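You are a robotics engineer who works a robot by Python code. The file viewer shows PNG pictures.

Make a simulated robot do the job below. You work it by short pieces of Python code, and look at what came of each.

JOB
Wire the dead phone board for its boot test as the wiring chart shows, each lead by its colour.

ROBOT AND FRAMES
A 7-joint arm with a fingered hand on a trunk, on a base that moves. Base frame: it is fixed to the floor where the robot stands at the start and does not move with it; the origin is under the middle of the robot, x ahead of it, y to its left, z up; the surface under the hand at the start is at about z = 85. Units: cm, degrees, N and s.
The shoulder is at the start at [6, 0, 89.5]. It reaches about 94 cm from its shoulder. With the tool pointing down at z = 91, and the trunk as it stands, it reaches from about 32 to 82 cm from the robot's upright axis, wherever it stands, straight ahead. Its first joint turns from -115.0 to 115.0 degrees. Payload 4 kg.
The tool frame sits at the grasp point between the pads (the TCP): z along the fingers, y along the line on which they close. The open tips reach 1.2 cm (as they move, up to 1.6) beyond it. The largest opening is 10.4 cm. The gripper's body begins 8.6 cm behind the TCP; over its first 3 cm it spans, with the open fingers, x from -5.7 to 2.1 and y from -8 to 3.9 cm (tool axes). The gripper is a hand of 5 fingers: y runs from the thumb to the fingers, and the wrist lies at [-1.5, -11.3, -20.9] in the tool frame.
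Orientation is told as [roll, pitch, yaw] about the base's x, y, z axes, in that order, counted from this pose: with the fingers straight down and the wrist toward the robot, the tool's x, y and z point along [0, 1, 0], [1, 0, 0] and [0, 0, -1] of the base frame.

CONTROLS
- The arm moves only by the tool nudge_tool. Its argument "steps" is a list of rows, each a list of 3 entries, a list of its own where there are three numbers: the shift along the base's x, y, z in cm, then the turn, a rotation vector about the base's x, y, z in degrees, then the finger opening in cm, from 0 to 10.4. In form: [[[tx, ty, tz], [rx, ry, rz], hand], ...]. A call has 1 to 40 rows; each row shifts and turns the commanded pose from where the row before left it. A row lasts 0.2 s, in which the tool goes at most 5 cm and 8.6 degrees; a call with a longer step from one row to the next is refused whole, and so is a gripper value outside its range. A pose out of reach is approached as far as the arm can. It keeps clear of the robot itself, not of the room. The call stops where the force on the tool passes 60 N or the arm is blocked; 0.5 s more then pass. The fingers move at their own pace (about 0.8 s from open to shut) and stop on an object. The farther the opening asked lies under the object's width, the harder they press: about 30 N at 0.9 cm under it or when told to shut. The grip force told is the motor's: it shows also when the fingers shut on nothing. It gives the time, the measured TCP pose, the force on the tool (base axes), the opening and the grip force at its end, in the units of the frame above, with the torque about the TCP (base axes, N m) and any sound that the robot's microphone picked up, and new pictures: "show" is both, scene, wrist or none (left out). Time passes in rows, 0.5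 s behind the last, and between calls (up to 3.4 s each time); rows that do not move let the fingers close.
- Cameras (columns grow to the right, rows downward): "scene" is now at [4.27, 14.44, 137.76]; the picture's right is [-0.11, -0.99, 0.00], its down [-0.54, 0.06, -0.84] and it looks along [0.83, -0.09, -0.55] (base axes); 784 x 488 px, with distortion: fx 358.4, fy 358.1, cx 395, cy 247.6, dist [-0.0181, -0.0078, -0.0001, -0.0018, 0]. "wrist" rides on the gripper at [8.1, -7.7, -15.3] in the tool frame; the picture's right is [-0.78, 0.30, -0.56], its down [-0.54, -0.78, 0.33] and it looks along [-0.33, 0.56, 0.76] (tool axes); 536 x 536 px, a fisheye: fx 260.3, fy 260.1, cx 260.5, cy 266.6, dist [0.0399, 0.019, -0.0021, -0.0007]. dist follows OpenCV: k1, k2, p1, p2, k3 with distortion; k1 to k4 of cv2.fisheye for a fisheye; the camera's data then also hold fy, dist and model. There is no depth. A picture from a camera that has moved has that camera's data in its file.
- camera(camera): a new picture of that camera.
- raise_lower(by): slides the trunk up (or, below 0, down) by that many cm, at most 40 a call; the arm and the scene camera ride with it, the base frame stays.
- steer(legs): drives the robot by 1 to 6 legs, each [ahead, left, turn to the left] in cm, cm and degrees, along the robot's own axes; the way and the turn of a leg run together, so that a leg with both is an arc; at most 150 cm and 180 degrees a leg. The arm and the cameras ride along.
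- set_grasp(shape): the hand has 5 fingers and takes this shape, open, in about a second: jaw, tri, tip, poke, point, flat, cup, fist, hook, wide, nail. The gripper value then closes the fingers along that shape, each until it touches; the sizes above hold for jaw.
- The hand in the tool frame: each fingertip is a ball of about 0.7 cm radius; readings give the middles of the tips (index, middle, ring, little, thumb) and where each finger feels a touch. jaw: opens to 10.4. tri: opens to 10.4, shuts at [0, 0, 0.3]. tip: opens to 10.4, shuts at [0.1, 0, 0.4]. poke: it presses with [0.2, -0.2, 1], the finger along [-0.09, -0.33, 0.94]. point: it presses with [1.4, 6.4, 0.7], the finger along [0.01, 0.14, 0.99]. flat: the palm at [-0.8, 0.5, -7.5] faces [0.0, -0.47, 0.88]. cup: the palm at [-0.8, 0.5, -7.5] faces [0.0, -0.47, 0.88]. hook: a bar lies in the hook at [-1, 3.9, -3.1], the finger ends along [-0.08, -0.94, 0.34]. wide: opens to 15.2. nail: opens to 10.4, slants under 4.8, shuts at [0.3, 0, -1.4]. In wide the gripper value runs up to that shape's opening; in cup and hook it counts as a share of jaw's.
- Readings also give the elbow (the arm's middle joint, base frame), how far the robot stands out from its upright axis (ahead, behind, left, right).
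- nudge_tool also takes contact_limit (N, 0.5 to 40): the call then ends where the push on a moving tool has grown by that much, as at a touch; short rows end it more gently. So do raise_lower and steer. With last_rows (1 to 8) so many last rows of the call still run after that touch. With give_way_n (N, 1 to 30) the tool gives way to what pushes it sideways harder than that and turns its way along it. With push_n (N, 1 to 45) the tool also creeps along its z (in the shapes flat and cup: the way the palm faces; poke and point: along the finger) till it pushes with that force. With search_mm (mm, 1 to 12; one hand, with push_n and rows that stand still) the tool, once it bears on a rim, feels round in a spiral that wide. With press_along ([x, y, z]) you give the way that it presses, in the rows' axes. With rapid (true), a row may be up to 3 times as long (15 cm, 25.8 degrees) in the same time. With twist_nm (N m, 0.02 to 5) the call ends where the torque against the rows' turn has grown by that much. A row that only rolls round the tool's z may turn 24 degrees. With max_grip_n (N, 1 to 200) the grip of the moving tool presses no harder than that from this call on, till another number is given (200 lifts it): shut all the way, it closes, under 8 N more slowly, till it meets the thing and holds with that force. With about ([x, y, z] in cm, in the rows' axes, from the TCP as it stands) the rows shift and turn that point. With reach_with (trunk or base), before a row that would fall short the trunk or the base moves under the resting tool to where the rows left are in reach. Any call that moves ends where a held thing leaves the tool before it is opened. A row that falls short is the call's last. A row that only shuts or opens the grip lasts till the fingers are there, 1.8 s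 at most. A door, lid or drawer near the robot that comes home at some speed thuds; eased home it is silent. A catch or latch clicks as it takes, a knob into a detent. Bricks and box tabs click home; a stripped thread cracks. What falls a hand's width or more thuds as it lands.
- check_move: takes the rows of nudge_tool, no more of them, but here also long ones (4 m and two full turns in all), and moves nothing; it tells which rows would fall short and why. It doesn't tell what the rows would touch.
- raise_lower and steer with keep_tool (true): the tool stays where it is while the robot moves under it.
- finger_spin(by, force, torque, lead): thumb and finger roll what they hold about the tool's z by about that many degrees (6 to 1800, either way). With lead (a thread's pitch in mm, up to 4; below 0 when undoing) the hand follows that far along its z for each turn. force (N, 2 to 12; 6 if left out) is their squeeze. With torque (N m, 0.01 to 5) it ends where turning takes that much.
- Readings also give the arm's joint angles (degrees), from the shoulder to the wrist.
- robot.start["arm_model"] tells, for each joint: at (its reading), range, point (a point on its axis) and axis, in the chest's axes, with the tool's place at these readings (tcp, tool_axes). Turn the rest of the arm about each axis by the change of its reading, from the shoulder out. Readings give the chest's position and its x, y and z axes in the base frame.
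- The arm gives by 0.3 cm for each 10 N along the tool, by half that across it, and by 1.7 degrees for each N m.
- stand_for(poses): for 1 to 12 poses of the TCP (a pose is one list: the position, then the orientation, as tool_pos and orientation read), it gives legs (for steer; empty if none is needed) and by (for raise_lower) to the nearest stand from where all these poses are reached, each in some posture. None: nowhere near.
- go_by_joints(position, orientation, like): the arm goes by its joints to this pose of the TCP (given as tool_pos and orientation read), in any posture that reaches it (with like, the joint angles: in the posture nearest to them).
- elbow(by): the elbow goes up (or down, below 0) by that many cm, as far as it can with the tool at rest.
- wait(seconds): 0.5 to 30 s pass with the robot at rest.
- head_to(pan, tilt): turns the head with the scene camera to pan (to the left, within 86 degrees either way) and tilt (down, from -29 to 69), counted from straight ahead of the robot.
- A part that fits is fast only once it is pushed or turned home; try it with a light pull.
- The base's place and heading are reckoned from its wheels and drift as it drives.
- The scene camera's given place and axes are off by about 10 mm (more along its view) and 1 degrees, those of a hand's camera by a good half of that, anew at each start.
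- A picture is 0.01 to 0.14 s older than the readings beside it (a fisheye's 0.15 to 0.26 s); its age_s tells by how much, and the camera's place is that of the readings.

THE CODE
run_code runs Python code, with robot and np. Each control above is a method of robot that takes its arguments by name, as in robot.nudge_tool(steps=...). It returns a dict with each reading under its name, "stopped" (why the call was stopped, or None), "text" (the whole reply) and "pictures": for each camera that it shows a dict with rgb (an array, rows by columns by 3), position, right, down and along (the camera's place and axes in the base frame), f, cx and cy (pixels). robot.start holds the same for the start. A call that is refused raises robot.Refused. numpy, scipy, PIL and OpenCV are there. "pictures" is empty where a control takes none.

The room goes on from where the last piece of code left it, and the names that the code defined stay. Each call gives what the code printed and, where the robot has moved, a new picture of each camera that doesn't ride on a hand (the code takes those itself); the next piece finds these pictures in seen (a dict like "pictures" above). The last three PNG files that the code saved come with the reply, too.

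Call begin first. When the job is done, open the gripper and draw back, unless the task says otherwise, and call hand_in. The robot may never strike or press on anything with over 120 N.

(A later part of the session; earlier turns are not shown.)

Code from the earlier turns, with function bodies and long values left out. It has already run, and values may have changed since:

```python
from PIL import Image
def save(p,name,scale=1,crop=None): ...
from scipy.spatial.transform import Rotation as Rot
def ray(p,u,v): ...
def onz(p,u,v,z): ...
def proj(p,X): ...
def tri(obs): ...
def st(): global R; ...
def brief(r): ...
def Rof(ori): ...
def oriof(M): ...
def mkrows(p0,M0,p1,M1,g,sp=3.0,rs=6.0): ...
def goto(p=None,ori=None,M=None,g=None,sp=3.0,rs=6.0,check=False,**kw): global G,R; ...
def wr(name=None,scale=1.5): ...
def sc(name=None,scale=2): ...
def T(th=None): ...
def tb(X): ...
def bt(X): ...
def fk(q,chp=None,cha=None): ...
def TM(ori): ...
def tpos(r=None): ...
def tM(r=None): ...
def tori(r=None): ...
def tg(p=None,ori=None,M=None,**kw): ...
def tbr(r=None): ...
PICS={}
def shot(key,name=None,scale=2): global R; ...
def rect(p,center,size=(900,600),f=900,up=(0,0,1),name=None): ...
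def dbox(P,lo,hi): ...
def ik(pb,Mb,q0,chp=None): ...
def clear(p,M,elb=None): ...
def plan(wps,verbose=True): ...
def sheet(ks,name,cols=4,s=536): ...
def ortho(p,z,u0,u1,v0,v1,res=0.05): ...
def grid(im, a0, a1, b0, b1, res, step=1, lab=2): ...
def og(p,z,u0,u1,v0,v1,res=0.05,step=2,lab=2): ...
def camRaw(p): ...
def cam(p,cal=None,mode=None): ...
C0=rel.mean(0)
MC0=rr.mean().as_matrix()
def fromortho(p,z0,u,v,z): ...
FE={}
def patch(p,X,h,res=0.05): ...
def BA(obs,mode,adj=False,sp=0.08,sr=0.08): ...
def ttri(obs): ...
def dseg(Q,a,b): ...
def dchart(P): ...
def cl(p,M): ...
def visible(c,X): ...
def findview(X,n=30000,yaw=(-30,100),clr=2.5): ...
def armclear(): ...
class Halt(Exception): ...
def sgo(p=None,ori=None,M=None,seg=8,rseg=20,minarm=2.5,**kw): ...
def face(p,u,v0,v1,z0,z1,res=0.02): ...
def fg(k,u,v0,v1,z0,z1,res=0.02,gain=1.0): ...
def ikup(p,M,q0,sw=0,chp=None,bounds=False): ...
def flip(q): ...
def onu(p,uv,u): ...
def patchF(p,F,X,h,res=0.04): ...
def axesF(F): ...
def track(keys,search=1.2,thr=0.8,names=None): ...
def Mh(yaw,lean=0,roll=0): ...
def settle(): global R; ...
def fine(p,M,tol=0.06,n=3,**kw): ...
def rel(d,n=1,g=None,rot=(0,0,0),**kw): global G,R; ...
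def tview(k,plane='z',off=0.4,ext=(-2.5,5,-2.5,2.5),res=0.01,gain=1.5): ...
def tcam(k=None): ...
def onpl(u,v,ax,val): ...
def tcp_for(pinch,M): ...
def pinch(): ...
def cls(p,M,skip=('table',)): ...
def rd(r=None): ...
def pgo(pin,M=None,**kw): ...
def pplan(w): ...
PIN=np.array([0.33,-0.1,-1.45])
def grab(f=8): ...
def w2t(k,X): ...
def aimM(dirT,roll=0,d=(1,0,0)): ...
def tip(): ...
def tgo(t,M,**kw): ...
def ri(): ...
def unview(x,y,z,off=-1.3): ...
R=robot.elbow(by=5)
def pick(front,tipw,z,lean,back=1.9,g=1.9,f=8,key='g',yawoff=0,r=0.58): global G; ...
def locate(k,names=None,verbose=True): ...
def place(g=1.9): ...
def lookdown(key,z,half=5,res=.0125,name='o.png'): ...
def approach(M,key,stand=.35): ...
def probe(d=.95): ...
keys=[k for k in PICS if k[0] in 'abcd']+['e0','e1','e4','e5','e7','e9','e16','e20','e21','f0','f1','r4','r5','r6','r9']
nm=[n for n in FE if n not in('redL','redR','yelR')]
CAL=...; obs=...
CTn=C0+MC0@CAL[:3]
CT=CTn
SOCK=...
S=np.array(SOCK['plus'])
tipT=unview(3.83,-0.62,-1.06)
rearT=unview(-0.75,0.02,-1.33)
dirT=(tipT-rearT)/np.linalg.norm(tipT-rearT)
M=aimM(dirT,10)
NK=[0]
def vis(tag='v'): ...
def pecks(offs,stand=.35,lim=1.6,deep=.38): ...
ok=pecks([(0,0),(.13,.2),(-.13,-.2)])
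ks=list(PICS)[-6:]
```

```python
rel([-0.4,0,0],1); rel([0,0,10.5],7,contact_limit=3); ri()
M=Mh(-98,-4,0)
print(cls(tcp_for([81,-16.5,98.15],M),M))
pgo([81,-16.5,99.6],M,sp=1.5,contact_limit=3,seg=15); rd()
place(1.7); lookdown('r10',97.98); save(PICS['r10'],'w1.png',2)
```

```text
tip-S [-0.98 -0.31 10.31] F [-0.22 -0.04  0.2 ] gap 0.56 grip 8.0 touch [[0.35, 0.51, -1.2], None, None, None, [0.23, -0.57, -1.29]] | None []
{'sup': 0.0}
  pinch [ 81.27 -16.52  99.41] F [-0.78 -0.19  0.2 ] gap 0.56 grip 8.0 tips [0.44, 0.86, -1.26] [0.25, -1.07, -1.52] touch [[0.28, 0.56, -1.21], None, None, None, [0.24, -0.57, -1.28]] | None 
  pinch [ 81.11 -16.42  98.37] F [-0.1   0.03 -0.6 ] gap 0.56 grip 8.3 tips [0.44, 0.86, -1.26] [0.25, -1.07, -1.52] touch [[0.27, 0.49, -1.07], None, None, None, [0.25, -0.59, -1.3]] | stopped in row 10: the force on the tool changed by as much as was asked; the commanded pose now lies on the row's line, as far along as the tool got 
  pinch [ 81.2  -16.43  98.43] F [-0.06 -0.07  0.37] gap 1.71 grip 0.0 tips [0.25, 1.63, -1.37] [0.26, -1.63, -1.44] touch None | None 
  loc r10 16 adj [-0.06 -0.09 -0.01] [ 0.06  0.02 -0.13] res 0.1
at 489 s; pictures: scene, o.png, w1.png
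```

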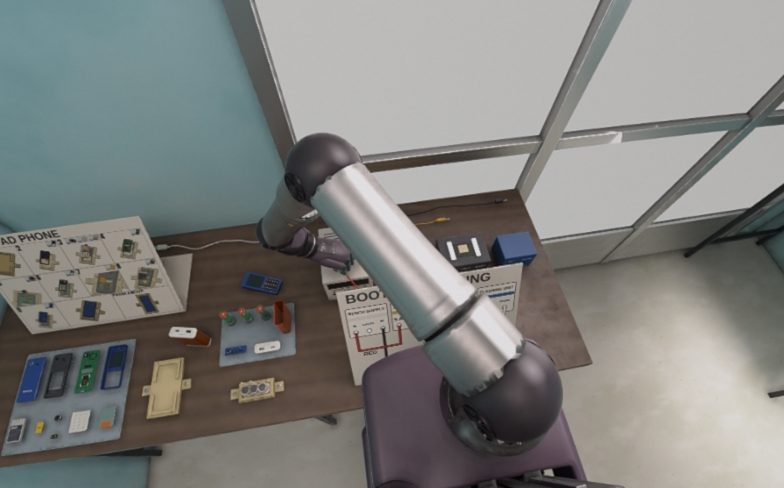

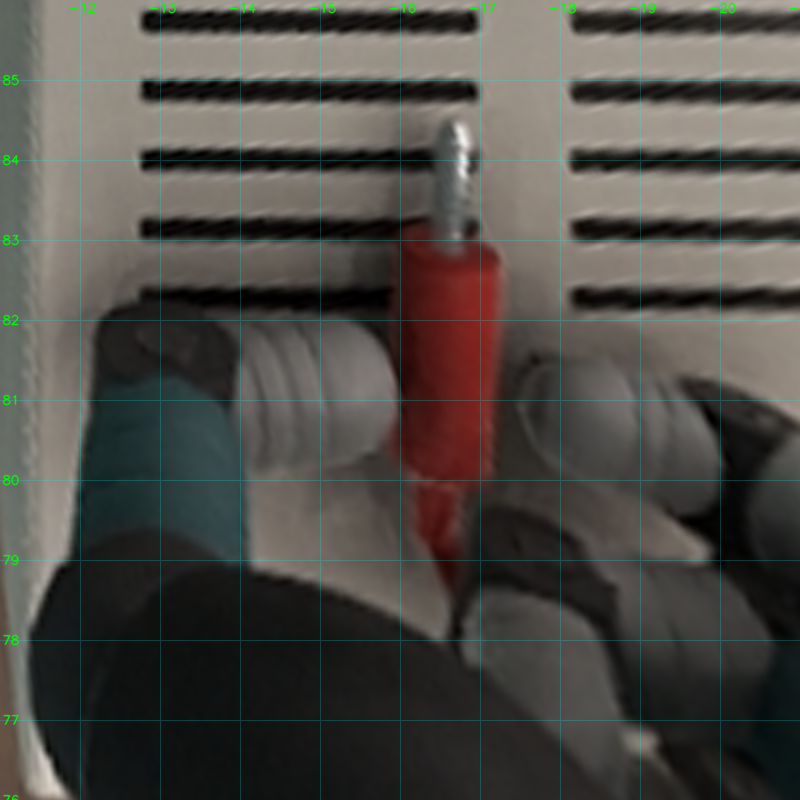

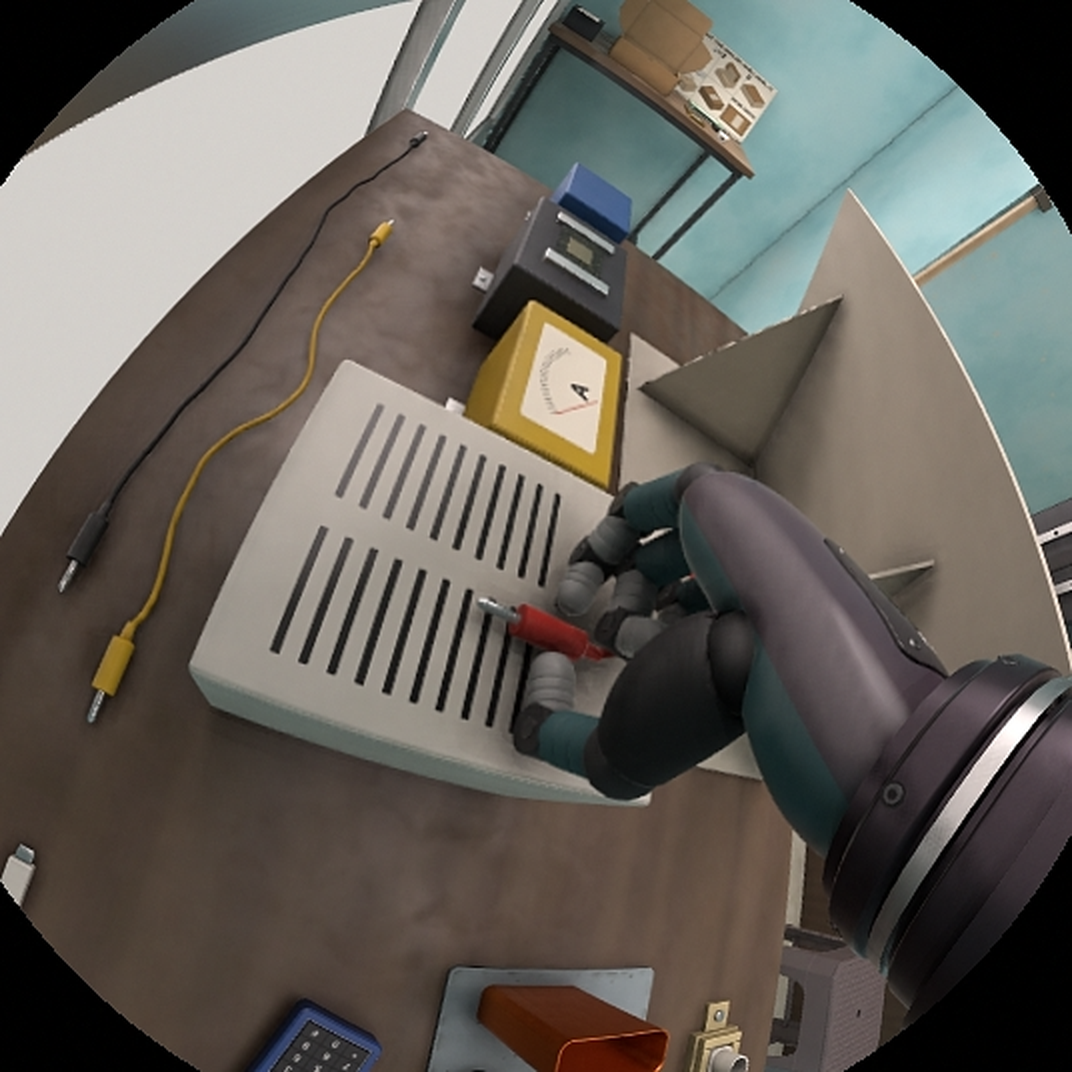

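```python
def regrab(front,tipw,z,lean,key,back=1.9,f=7,r=.6,yawoff=0):
    front=np.array(front,float); d=np.array(tipw)-front; d/=np.linalg.norm(d); yaw=np.degrees(np.arctan2(d[1],d[0]))-90+yawoff
    M=Mh(yaw,lean,0); pn=front-d*back
    pt,Mt=locate(list(PICS)[-1],verbose=False); dv=tpos()-pt   # reading minus vision
    tg(tcp_for([*pn,z+1.15],M)+[dv[0],dv[1],0],M=M,sp=.5,rs=3)
    grab(f); shot(key+'a'); rel([0,0,1.5],3); shot(key+'b'); rd()
    pt,Mt=locate(key+'a'); c=pt+Mt@PIN
    up=Mt.T@[0,0,1.]; print('surface+r in tool z at pinch',PIN[2]+(c[2]-z-r),'up',up)
    Image.fromarray(np.hstack([np.vstack([tview(k,off=-1.3,ext=(-2.5,5,-2,2),gain=1.3) for k in(key+'a',key+'b')]),og(cam(PICS[key+'a']),z+r,np.round(c[0])-5,np.round(c[0])+5-1e-6,np.round(c[1])-5,np.round(c[1])+5,0.0125,1,1)])).save('t.png')
regrab((82.92,-16.62),(84.55,-16.68),97.38,-4,'r11')
```

```text
pinch [ 81.   -16.49  98.18] F [-0.33 -0.42  0.9 ] gap 1.75 grip 0.0 tips [0.25, 1.63, -1.37] [0.18, -1.74, -1.49] touch None | stopped in row 5: the force on the tool changed by as much as was asked; the commanded pose now lies on the row's line, as far along as the tool got 
  pinch [ 81.17 -16.58  98.27] F [-0.48 -1.05  3.88] gap 0.9 grip 4.8 tips [0.47, 1.01, -1.45] [0.25, -1.28, -1.55] touch [[0.47, 0.87, -1.09], None, None, None, [0.27, -0.55, -1.49]] | None 
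  pinch [ 81.14 -16.57  98.28] F [ 0.18 -0.93  3.8 ] gap 0.86 grip 7.3 tips [0.39, 1.03, -1.39] [0.25, -1.28, -1.55] touch [[0.41, 0.72, -1.14], None, None, None, [0.25, -0.6, -1.55]] | None 
  pinch [ 81.2  -16.33  99.58] F [ 0.04 -0.25  0.08] gap 0.77 grip 7.4 tips [0.39, 1.03, -1.39] [0.25, -1.28, -1.55] touch [[0.32, 0.53, -1.36], None, None, None, [0.26, -0.61, -1.44]] | None 
  loc r11a 16 adj [-0.01 -0.13 -0.05] [ 0.07 -0.02 -0.14] res 0.09
surface+r in tool z at pinch -1.2791806248513664 up [ 0.07 -0.   -1.  ]
at 497 s; pictures: scene, t.png
```

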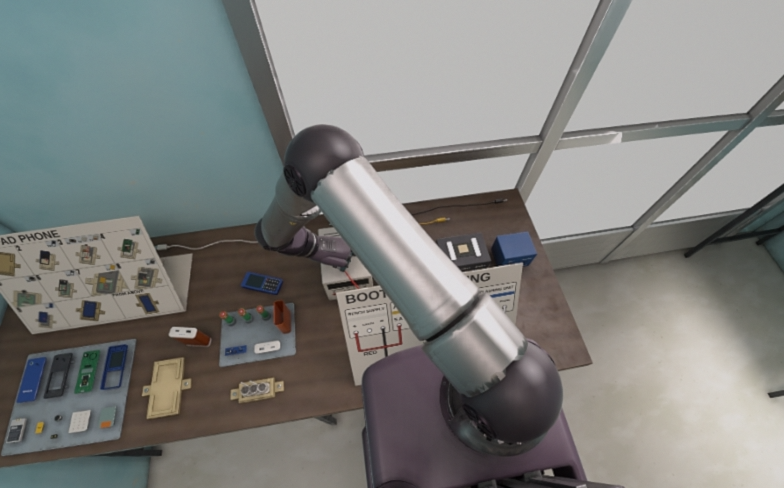

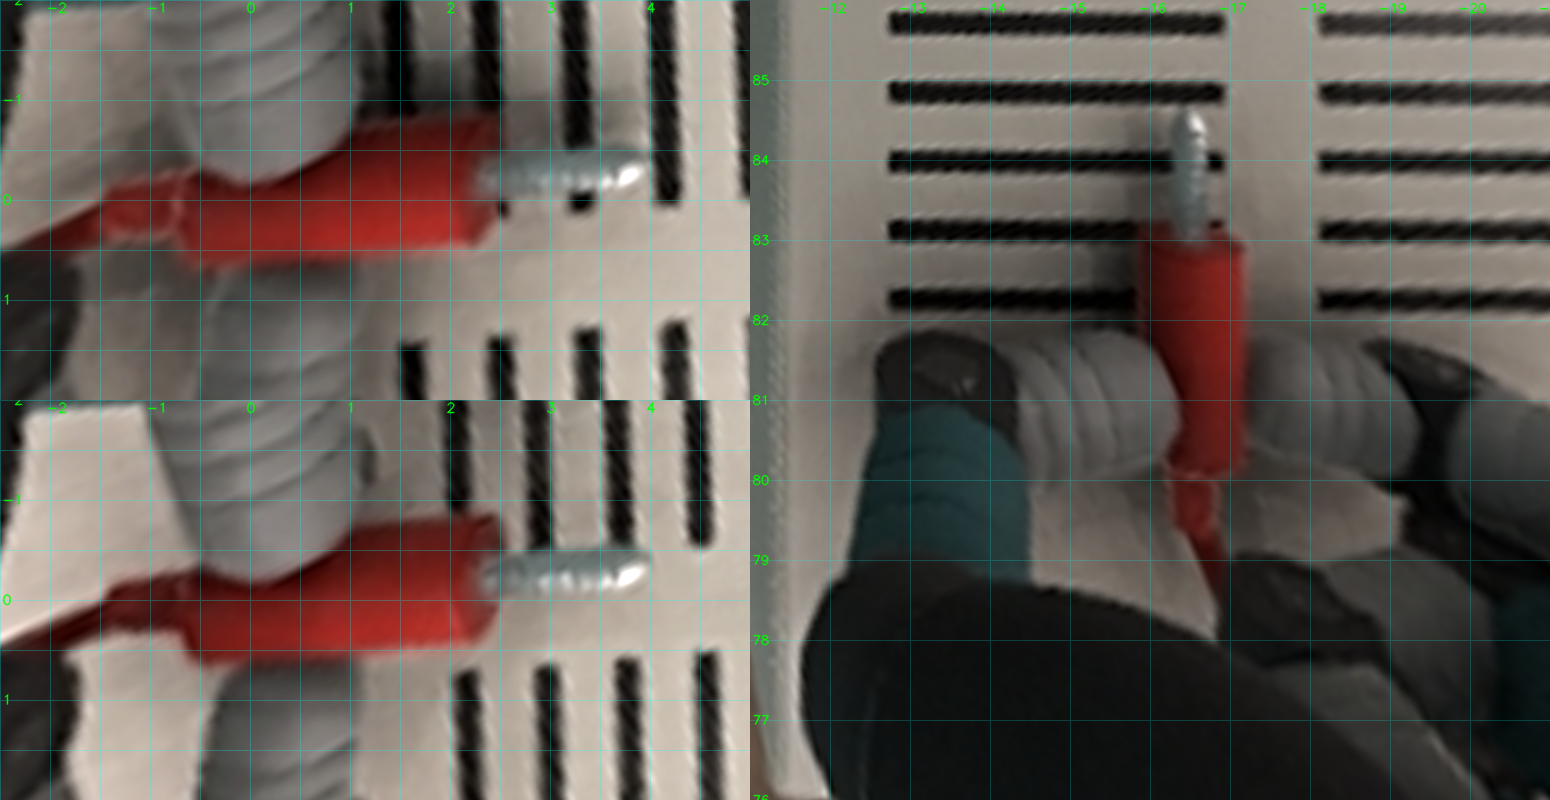

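```python
tipT=unview(3.97,-0.31,-1.03); rearT=unview(-0.6,0.03,-1.34); dirT=(tipT-rearT)/np.linalg.norm(tipT-rearT); print(tipT,dirT)
M=aimM(dirT,10)
def lineup(o=(0,0),stand=.22,tol=.045,n=3):
    for i in range(n):
        e,k=vis(); d=np.array([-stand-e[0],o[0]-e[1],o[1]-e[2]])
        if np.hypot(d[1],d[2])<tol and abs(d[0])<.12: break
        rel(d,1)
    print('  lined',e,k); return k
def peck(o=(0,0),lim=2.0,deep=.3):
    lineup(o); rel([.8,0,0],12,contact_limit=lim); st_=R['stopped']
    e,k=vis(); print('peck',o,'vis',e,'read',tip()-S,'F',tb(R['wrist_force']),'stop',bool(st_),k)
    return e[0]>deep
tg(S+[-.7,-1,10]-M@tipT,M=M,sp=2); shot('r12')
tg(S+[-.5,0,0]-M@tipT,M=M,sp=1.2,contact_limit=3)
ok=peck(); print(ok)
ks=['r12']+list(PICS)[-2:]
Image.fromarray(np.hstack([tview(k,off=-1.3,ext=(-2,4.5,-2,2),gain=1.4) for k in ks])).save('t.png')
```

```text
[ 3.87 -0.17 -1.03] [ 1.   -0.04  0.07]
  lined [-0.19 -0.07  0.09] v9
peck (0, 0) vis [ 0.01  0.02 -0.12] read [ 0.04  0.05 -0.16] F [-1.1 -0.2 -0.6] stop True v10
False
at 509 s; pictures: scene, t.png
```

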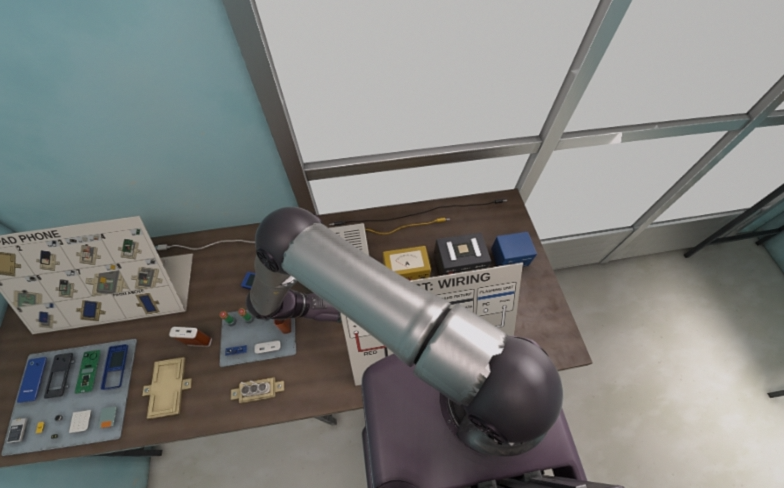

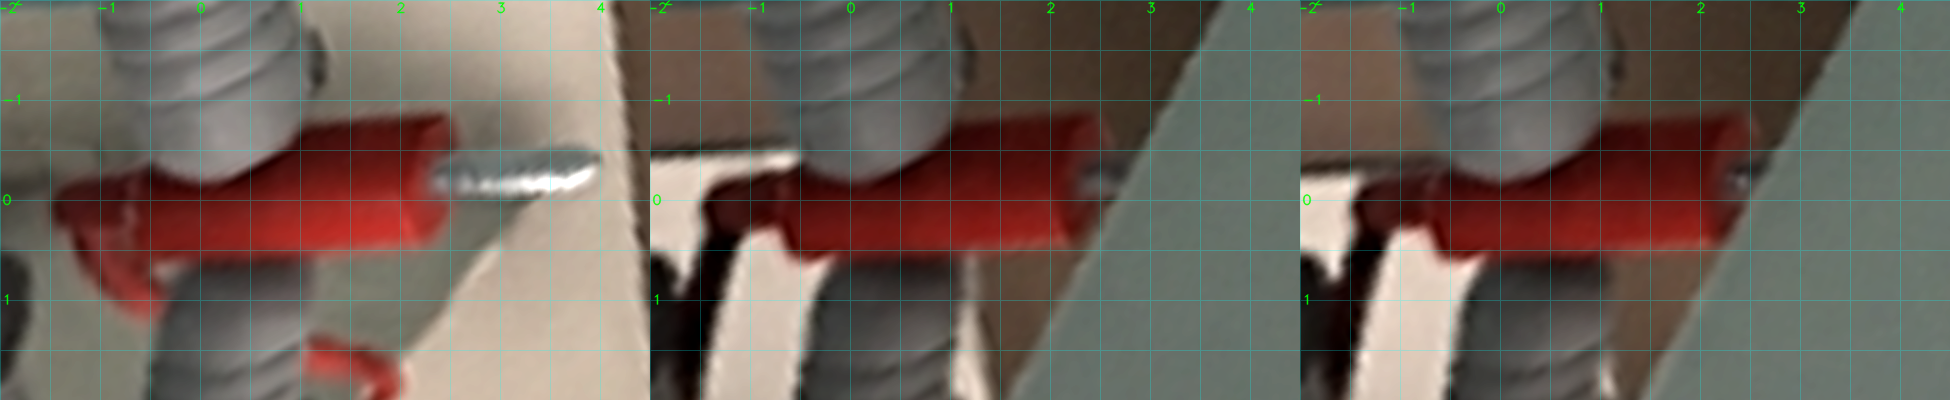

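```python
U=bt([1,0,0]).tolist()
rel([0,0,0],4,push_n=4,search_mm=4,press_along=U,max_grip_n=11); print(R['text'][-500:]); ri()
e,k=vis(); print(e)
Image.fromarray(np.hstack([tview(k,off=-1.3,ext=(-2,4.5,-2,2),gain=1.4) for k in ['v10',k]])).save('t.png')
```

```text
allow a turn about the tool's z of: [200.0, -360.0]
the tool went since the first touch: [0.47, 0.15, 0.02]
trunk travel left (down, up): [-96.6, 2.4]
robot x, y, heading: [41.65, -27.5, 15.3]
stands out: [41.3, 27.6, 44.7, 27.6]
chest position: [41.64, -26.79, 138.62]
chest axes: [[0.964, 0.2658, -0.001], [-0.2658, 0.964, -0.0021], [0.0004, 0.0023, 1.0]]
head pan, tilt: [-10.0, 59.9]
stopped in row 4: it sank and bears again, or is held from two sides; the commanded pose is now the measured one
  tip-S [ 0.62 -0.04 -0.05] F [-2.05 -0.37  0.29] gap 0.7 grip 10.7 touch [[0.31, 0.44, -1.27], None, None, None, [0.33, -0.63, -1.43]] | stopped in row 4: it sank and bears again, or is held from two sides; the commanded pose is now the measured one []
[ 0.56  0.02 -0.04]
at 513 s; pictures: scene, t.png
```

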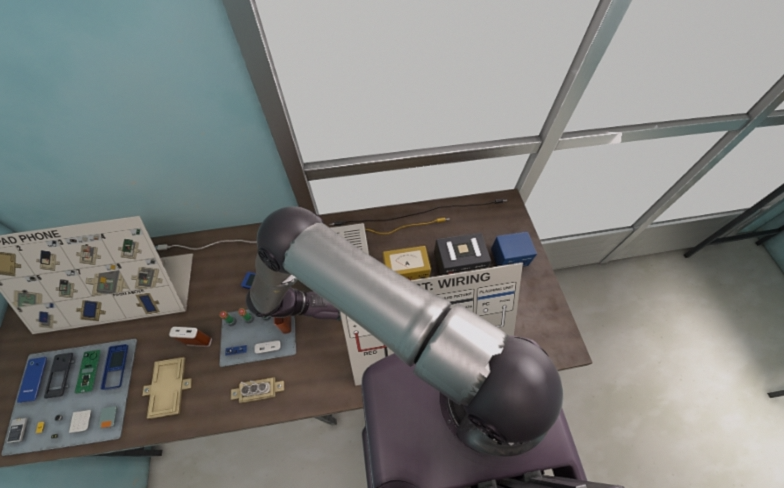

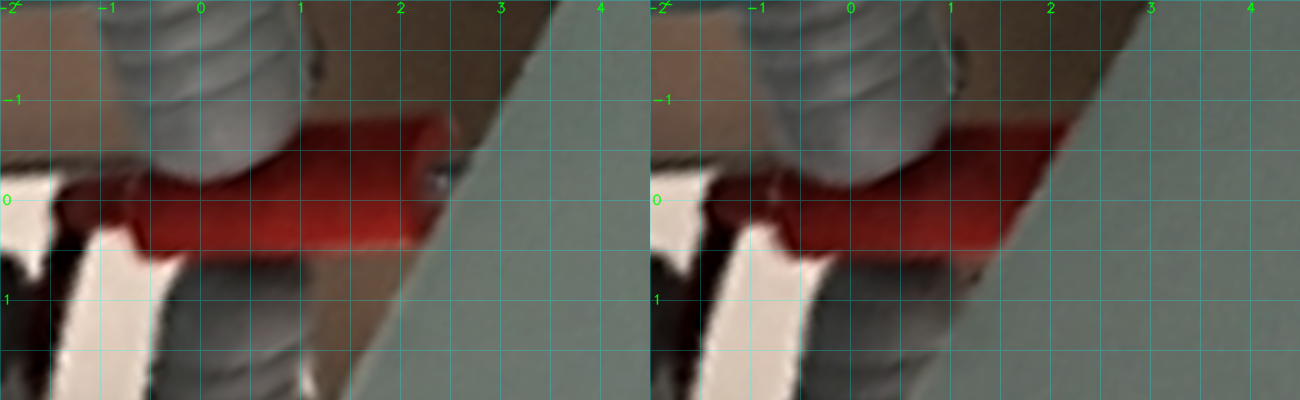

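```python
def home(fmax=15,grip=22,dmax=2.35,step=.25):
    rel([0,0,0],1,max_grip_n=grip)
    for i in range(14):
        rel([step,0,0],2); rel([0,0,0],2); F=tb(R['mean force']); e=tip()-S
        print('  d',e,'F',F,'T',tb(R['torque']),'gap',R['finger_gap'],[ (k,v) for k,v in R.items() if 'sound' in k or 'hear' in k])
        if F[0]<-fmax or e[0]>dmax: break
home(); e,k=vis(); print(e); save(PICS[k],'w1.png',2)
```

```text
d [ 0.57 -0.03 -0.18] F [-6.08 -0.11  0.99] T [-0.   -0.15  0.01] gap 0.61 []
  d [ 0.61 -0.04 -0.13] F [-9.28 -1.01  0.88] T [ 0.05 -0.18  0.01] gap 0.61 []
  d [ 0.91 -0.04 -0.04] F [-11.72  -0.51   1.38] T [ 0.01 -0.16 -0.02] gap 0.61 []
  d [ 0.88 -0.19 -0.19] F [-14.19   0.17   1.59] T [ 0.   -0.2   0.02] gap 0.62 []
  d [ 1.07 -0.07 -0.12] F [-15.94  -0.25   2.16] T [-0.   -0.27  0.03] gap 0.66 []
[ 1.1   0.01 -0.05]
at 519 s; pictures: scene, w1.png
```

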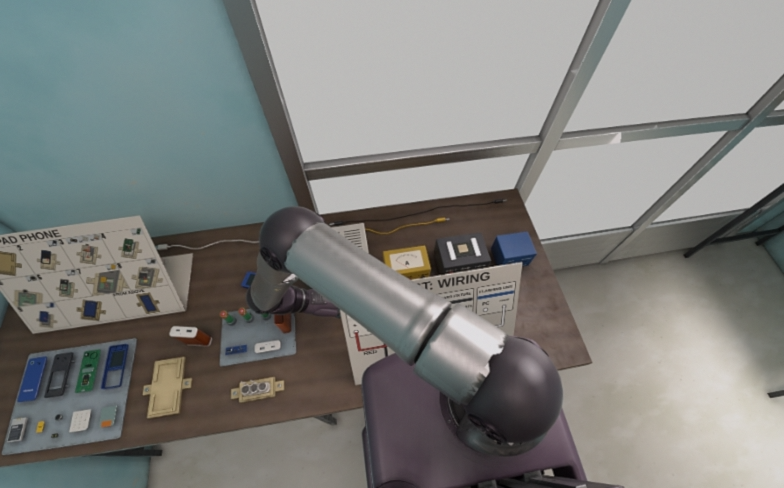

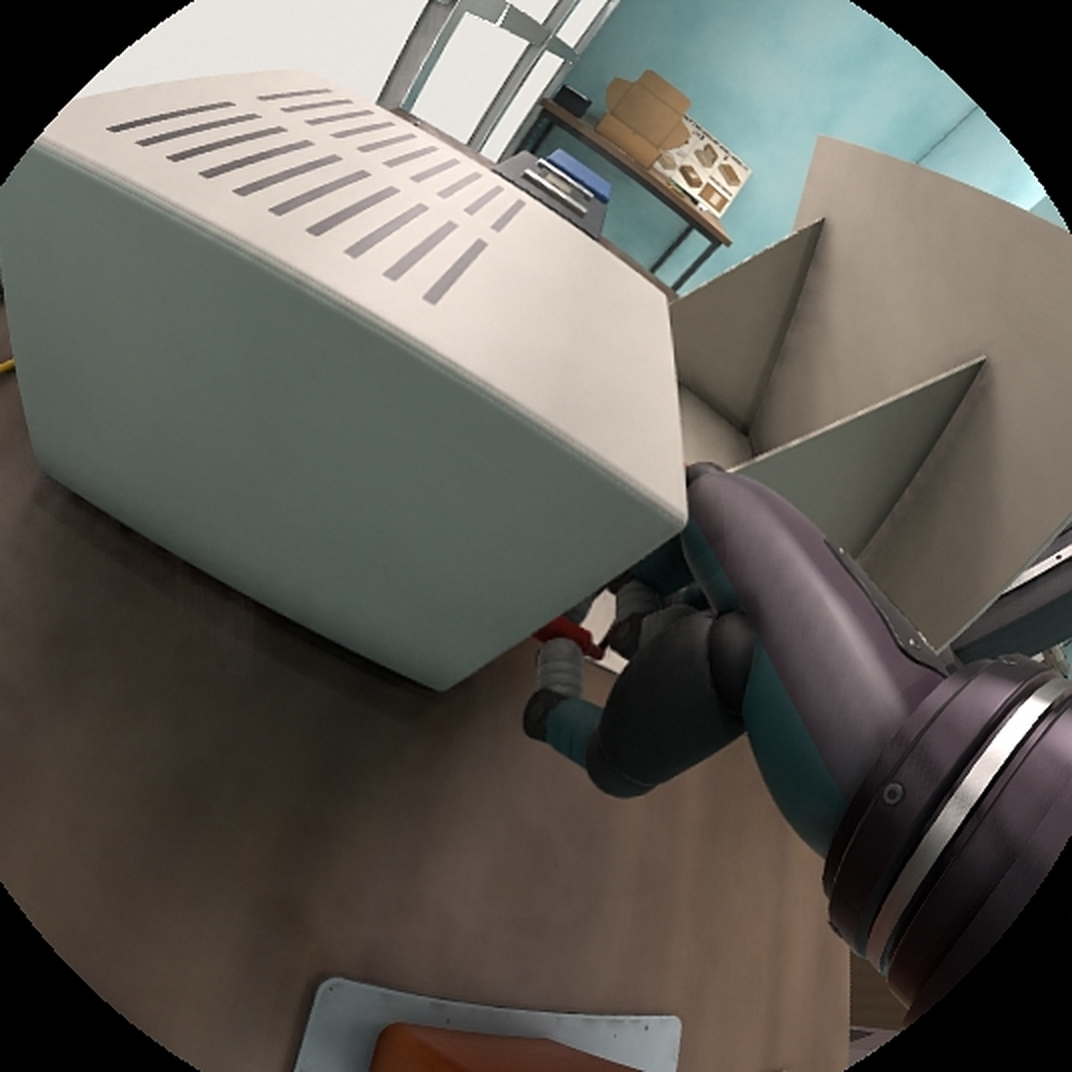

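```python
k0=k
for d in ([0,0,.12],[0,0,.1],[0,-.12,0],[0,.24,0],[0,-.12,-.1]):
    rel(d,1); rel([0,0,0],2); print(d,'d',tip()-S,'F',tb(R['mean force']),'T',tb(R['torque']))
e,k=vis(); print(e)
Image.fromarray(np.hstack([tview(kk,off=-1.3,ext=(-2.5,3,-2,2),gain=1.6) for kk in ['v10',k0,k]])).save('t.png')
```

```text
[0, 0, 0.12] d [1.22 0.07 0.15] F [-10.84   0.99   1.18] T [-0.01 -0.16  0.05]
[0, 0, 0.1] d [1.22 0.07 0.16] F [-10.53   1.19   1.12] T [-0.02 -0.17  0.05]
[0, -0.12, 0] d [1.37 0.07 0.18] F [-9.82  1.41  0.52] T [-0.03 -0.11  0.09]
[0, 0.24, 0] d [1.33 0.05 0.07] F [-8.7   0.22  0.47] T [ 0.02 -0.15  0.08]
[0, -0.12, -0.1] d [ 1.34 -0.01  0.02] F [-9.27  1.85  2.2 ] T [ 0.01 -0.15  0.07]
[1.36 0.09 0.11]
at 525 s; pictures: scene, t.png
```

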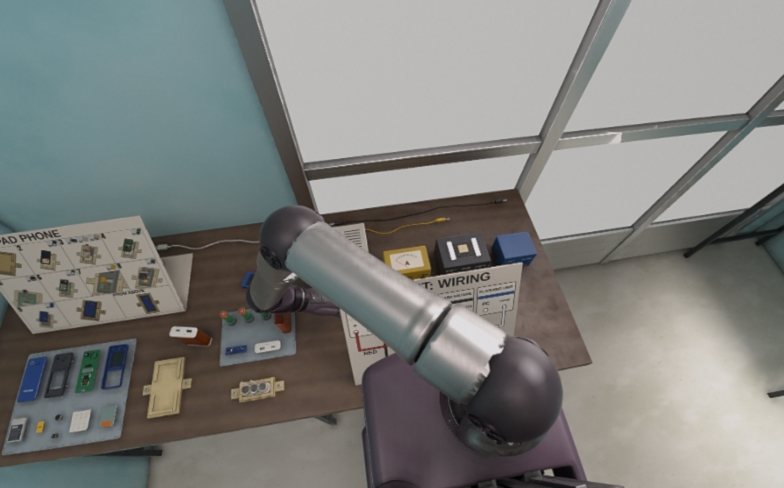

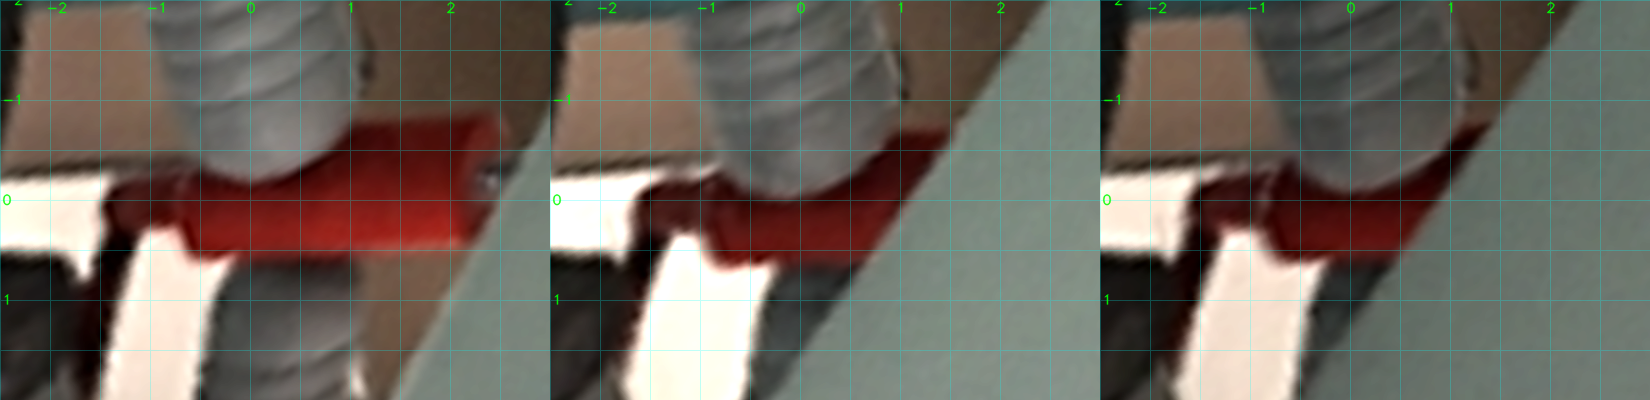

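```python
def home(fmax=17,grip=22,dmax=2.3,step=.22,dmin=1.6,kc=.05):
    rel([0,0,0],2,max_grip_n=grip); F=tb(R['mean force'])
    for i in range(16):
        lat=np.clip(F[1:]*kc,-.12,.12); lat[np.abs(F[1:])<.8]=0
        e=tip()-S; du=step if (F[0]>-13 or e[0]>dmin) else .05
        rel([du,*lat],2); rel([0,0,0],2); F=tb(R['mean force']); e=tip()-S
        print('  d',e,'F',F,'T',tb(R['torque']),'gap',R['finger_gap'],[ (k,v) for k,v in R.items() if 'sound' in k or 'hear' in k])
        if (F[0]<-fmax and e[0]>dmin) or F[0]<-fmax-5 or e[0]>dmax: break
home(); e,k=vis(); print(e)
Image.fromarray(np.hstack([tview(kk,off=-1.3,ext=(-2.5,3,-2,2),gain=1.6) for kk in ['v10',k]])).save('t.png')
```

```text
d [ 1.68 -0.05  0.19] F [-8.36  0.69  1.21] T [-0.01 -0.12  0.05] gap 0.7 []
  d [1.73 0.04 0.18] F [-10.77   1.2    0.32] T [-0.   -0.11  0.1 ] gap 0.69 []
  d [1.77 0.06 0.21] F [-13.57  -1.16  -0.2 ] T [ 0.01 -0.17  0.06] gap 0.69 []
  d [ 1.85 -0.    0.24] F [-16.93  -0.61   1.49] T [-0.03 -0.24  0.05] gap 0.69 []
  d [2.04 0.01 0.28] F [-16.99   1.56   1.89] T [-0.01 -0.25  0.  ] gap 0.55 []
  d [2.29 0.19 0.3 ] F [-18.24   0.76   0.06] T [ 0.01 -0.26 -0.03] gap 0.48 []
[2.22 0.07 0.28]
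at 533 s; pictures: scene, t.png
```

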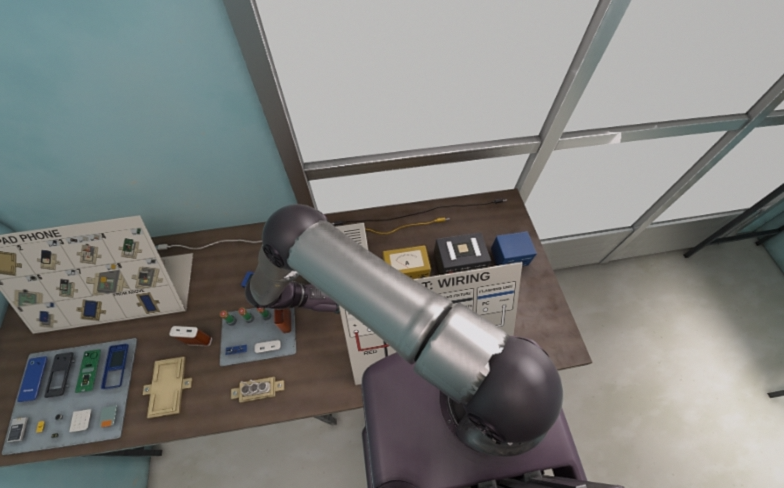

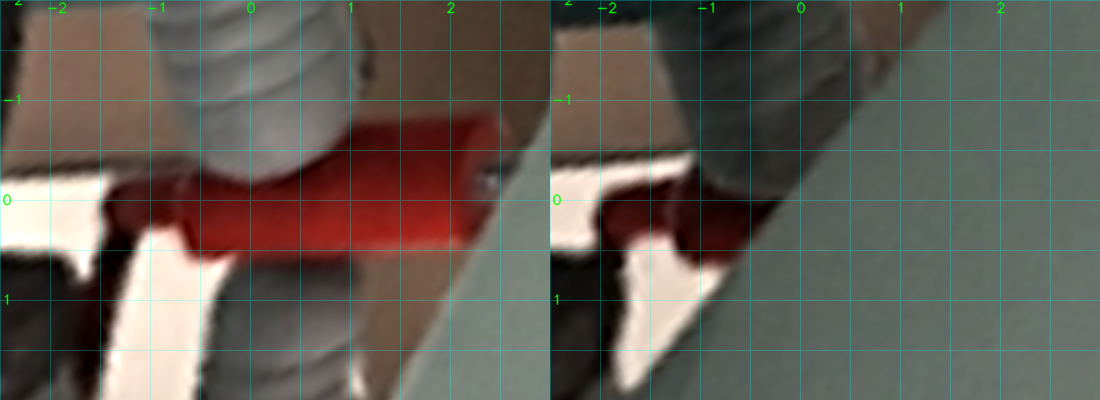

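```python
def release(g=1.9):
    rel([-0.3,0,0],2); rel([0,0,0],3,g=g,max_grip_n=5); ri()
    rel([-0.5,0,0.2],2); ri()
release()
rel([0,1,11],7,contact_limit=3); ri()
w=[([76,-10,104],Mh(-85,0,10)),([81,-20,106],Mh(-45,0,10)),([81,-25,104],Mh(-5,0,5))]
pplan(w)
for p,m in w: pgo(p,m); tbr()
shot('f2','w1.png'); locate('f2')
Image.fromarray(og(cam(PICS['f2']),89.0,62,80,-42,-8,0.025,1,2)).save('o.png')
```

```text
tip-S [1.93 0.08 0.42] F [-0.17 -0.27  0.28] gap 1.91 grip 0.1 touch None | None []
  tip-S [ 2.42 -0.06  0.61] F [-0.92  0.79 -0.5 ] gap 1.91 grip 0.0 touch None | None []
  tip-S [ 2.34  1.13 11.51] F [ 0.3 -0.4  0.1] gap 1.91 grip 0.1 touch None | None []
[ 75.7  -10.38 102.59] [  0. -10. -85.] clear (4.3, 'sup') ikerr 0.0 q [-42.  73.  15.  72. 134. -82. -18.]
[ 81.01 -20.48 104.59] [  0. -10. -45.] clear (5.5, 'chart') ikerr 0.0 q [-37.  59.   6. 103.  98. -52. -23.]
[ 81.2  -25.35 102.56] [ 0. -5. -5.] clear (5.2, 'chart') ikerr 0.0 q [-19.  57.   4. 119.  30. -40.  -7.]
pos [ 75.73 -10.52 102.53] ori [ -0.3  -9.8 -84.7] F [-0.51  0.04  0.8 ] gap 1.91 grip 0.0 q [-41.1, 72.6, 16.0, 72.6, 133.7, -81.5, -18.2] elb [ 63.93 -15.83 148.91] chz 138.48 stop None
pos [ 80.77 -20.45 104.72] ori [ -0.1  -9.9 -44.9] F [ 0.42 -0.33 -0.4 ] gap 1.91 grip 0.1 q [-37.7, 58.7, 4.4, 103.9, 98.8, -51.3, -22.8] elb [ 62.5  -19.65 156.73] chz 138.53 stop None
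pos [ 81.23 -25.39 102.46] ori [ 0.4 -4.8 -5.1] F [ 0.51 -0.04 -0.2 ] gap 1.91 grip 0.1 q [-22.4, 57.4, 0.0, 119.2, 28.1, -38.9, -1.8] elb [ 66.08 -26.7  157.69] chz 138.54 stop None
  loc f2 13 adj [-0.16 -0.13 -0.08] [-0.02  0.03  0.08] res 0.09
at 550 s; pictures: scene, w1.png, o.png
```

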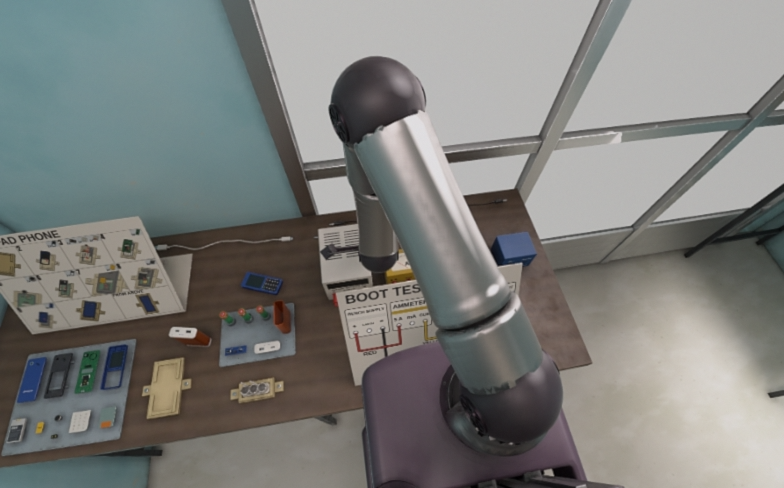

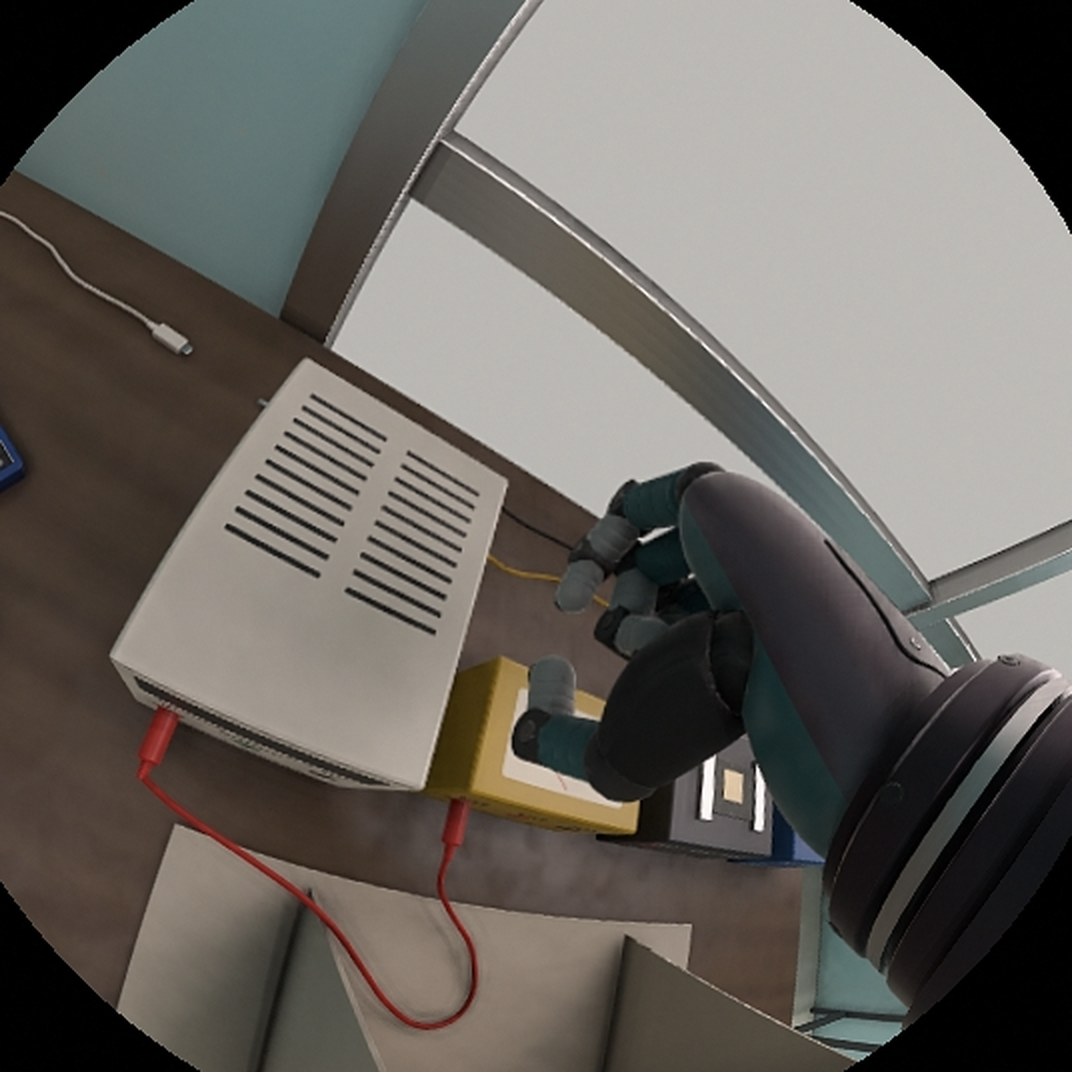

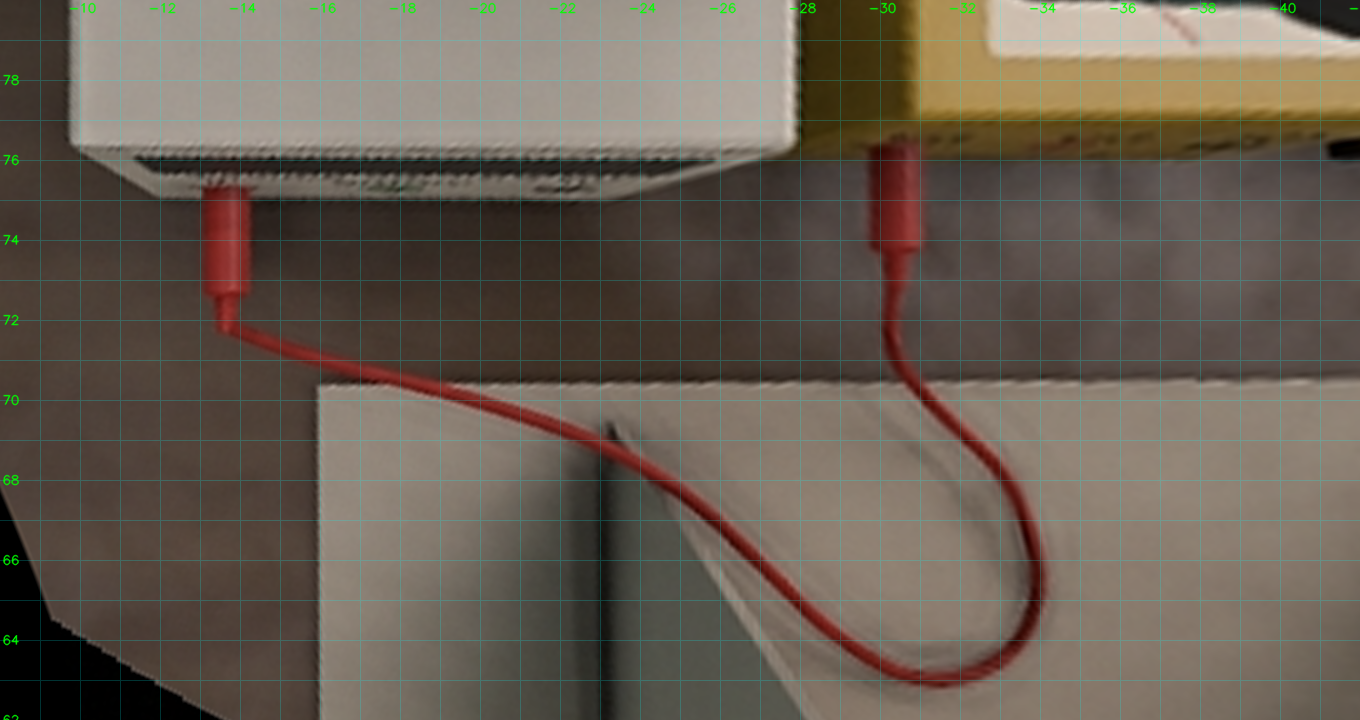

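```python
def release(g=1.9):
    for i in range(8):
        F=tb(R.get('mean force',R['wrist_force']))
        if F[0]>-2: break
        rel([max(-.4,F[0]*.04),0,0],1); rel([0,0,0],2); ri()
    rel([0,0,0],3,g=g,max_grip_n=5); ri()
    rel([-0.3,0,0.2],2); ri()
pgo([84,-15,118],Mh(0,0,10)); R=robot.raise_lower(by=-8); tbr()
w=[([93,-4,104],Mh(0,0,10)),([97.5,-2,93],Mh(0,0,0))]
pplan(w+[([97.7,-1,85.8],Mh(0,0,0))])
G=2.4
pgo(*w[0]); shot('w0'); tbr(); pgo(*w[1],contact_limit=4); shot('w1','w1.png'); tbr(); print(armclear())
locate('w0'); locate('w1')
Image.fromarray(np.vstack([og(cam(PICS['w1']),85.5,95,101,-7,6,0.01,1,1),og(cam(PICS['w0']),85.5,92,106,-12,40,0.04,2,2)])).save('o.png')
```

```text
pos [ 84.36 -15.14 108.35] ori [-0.1 -9.8  0.2] F [-0.28 -0.23  0.1 ] gap 1.91 grip 0.0 q [-43.8, 37.9, -10.8, 115.5, 58.1, -22.9, -26.2] elb [ 54.01 -22.89 158.4 ] chz 130.58 stop None
[ 93.35  -4.33 102.59] [  0. -10.   0.] clear (8.3, 'sup') ikerr 0.0 q [-45.  59.  -9.  84.  91. -22. -56.]
[97.6  -2.33 91.55] [0. 0. 0.] clear (3.4, 'win') ikerr 0.0 q [-32.  79.   9.  58. 109. -28. -89.]
[97.8  -1.33 84.35] [0. 0. 0.] clear (-0.3, 'table') ikerr 0.0 q [-33.  91.   8.  46. 109. -27. -89.]
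pos [ 93.4   -4.19 102.91] ori [ -0.2 -10.2   0.2] F [ 0.22  0.04 -1.  ] gap 2.41 grip 0.1 q [-47.7, 58.5, -12.3, 84.8, 92.0, -20.3, -55.1] elb [ 59.15 -15.57 148.71] chz 130.54 stop None
pos [97.55 -1.92 91.59] ori [ 0.3 -0.3 -0.1] F [-0.4 -0.3  1.1] gap 2.41 grip 0.1 q [-33.3, 77.5, 5.7, 59.1, 110.7, -25.9, -87.8] elb [ 67.27 -19.27 137.97] chz 130.31 stop None
(13.0, 'chart')
  loc w0 13 adj [-0.08 -0.03 -0.02] [ 0.04 -0.02  0.15] res 0.06
  loc w1 1 adj [-0.05  0.02 -0.02] [ 0.02  0.01 -0.03] res 0.02
at 564 s; pictures: scene, w1.png, o.png
```

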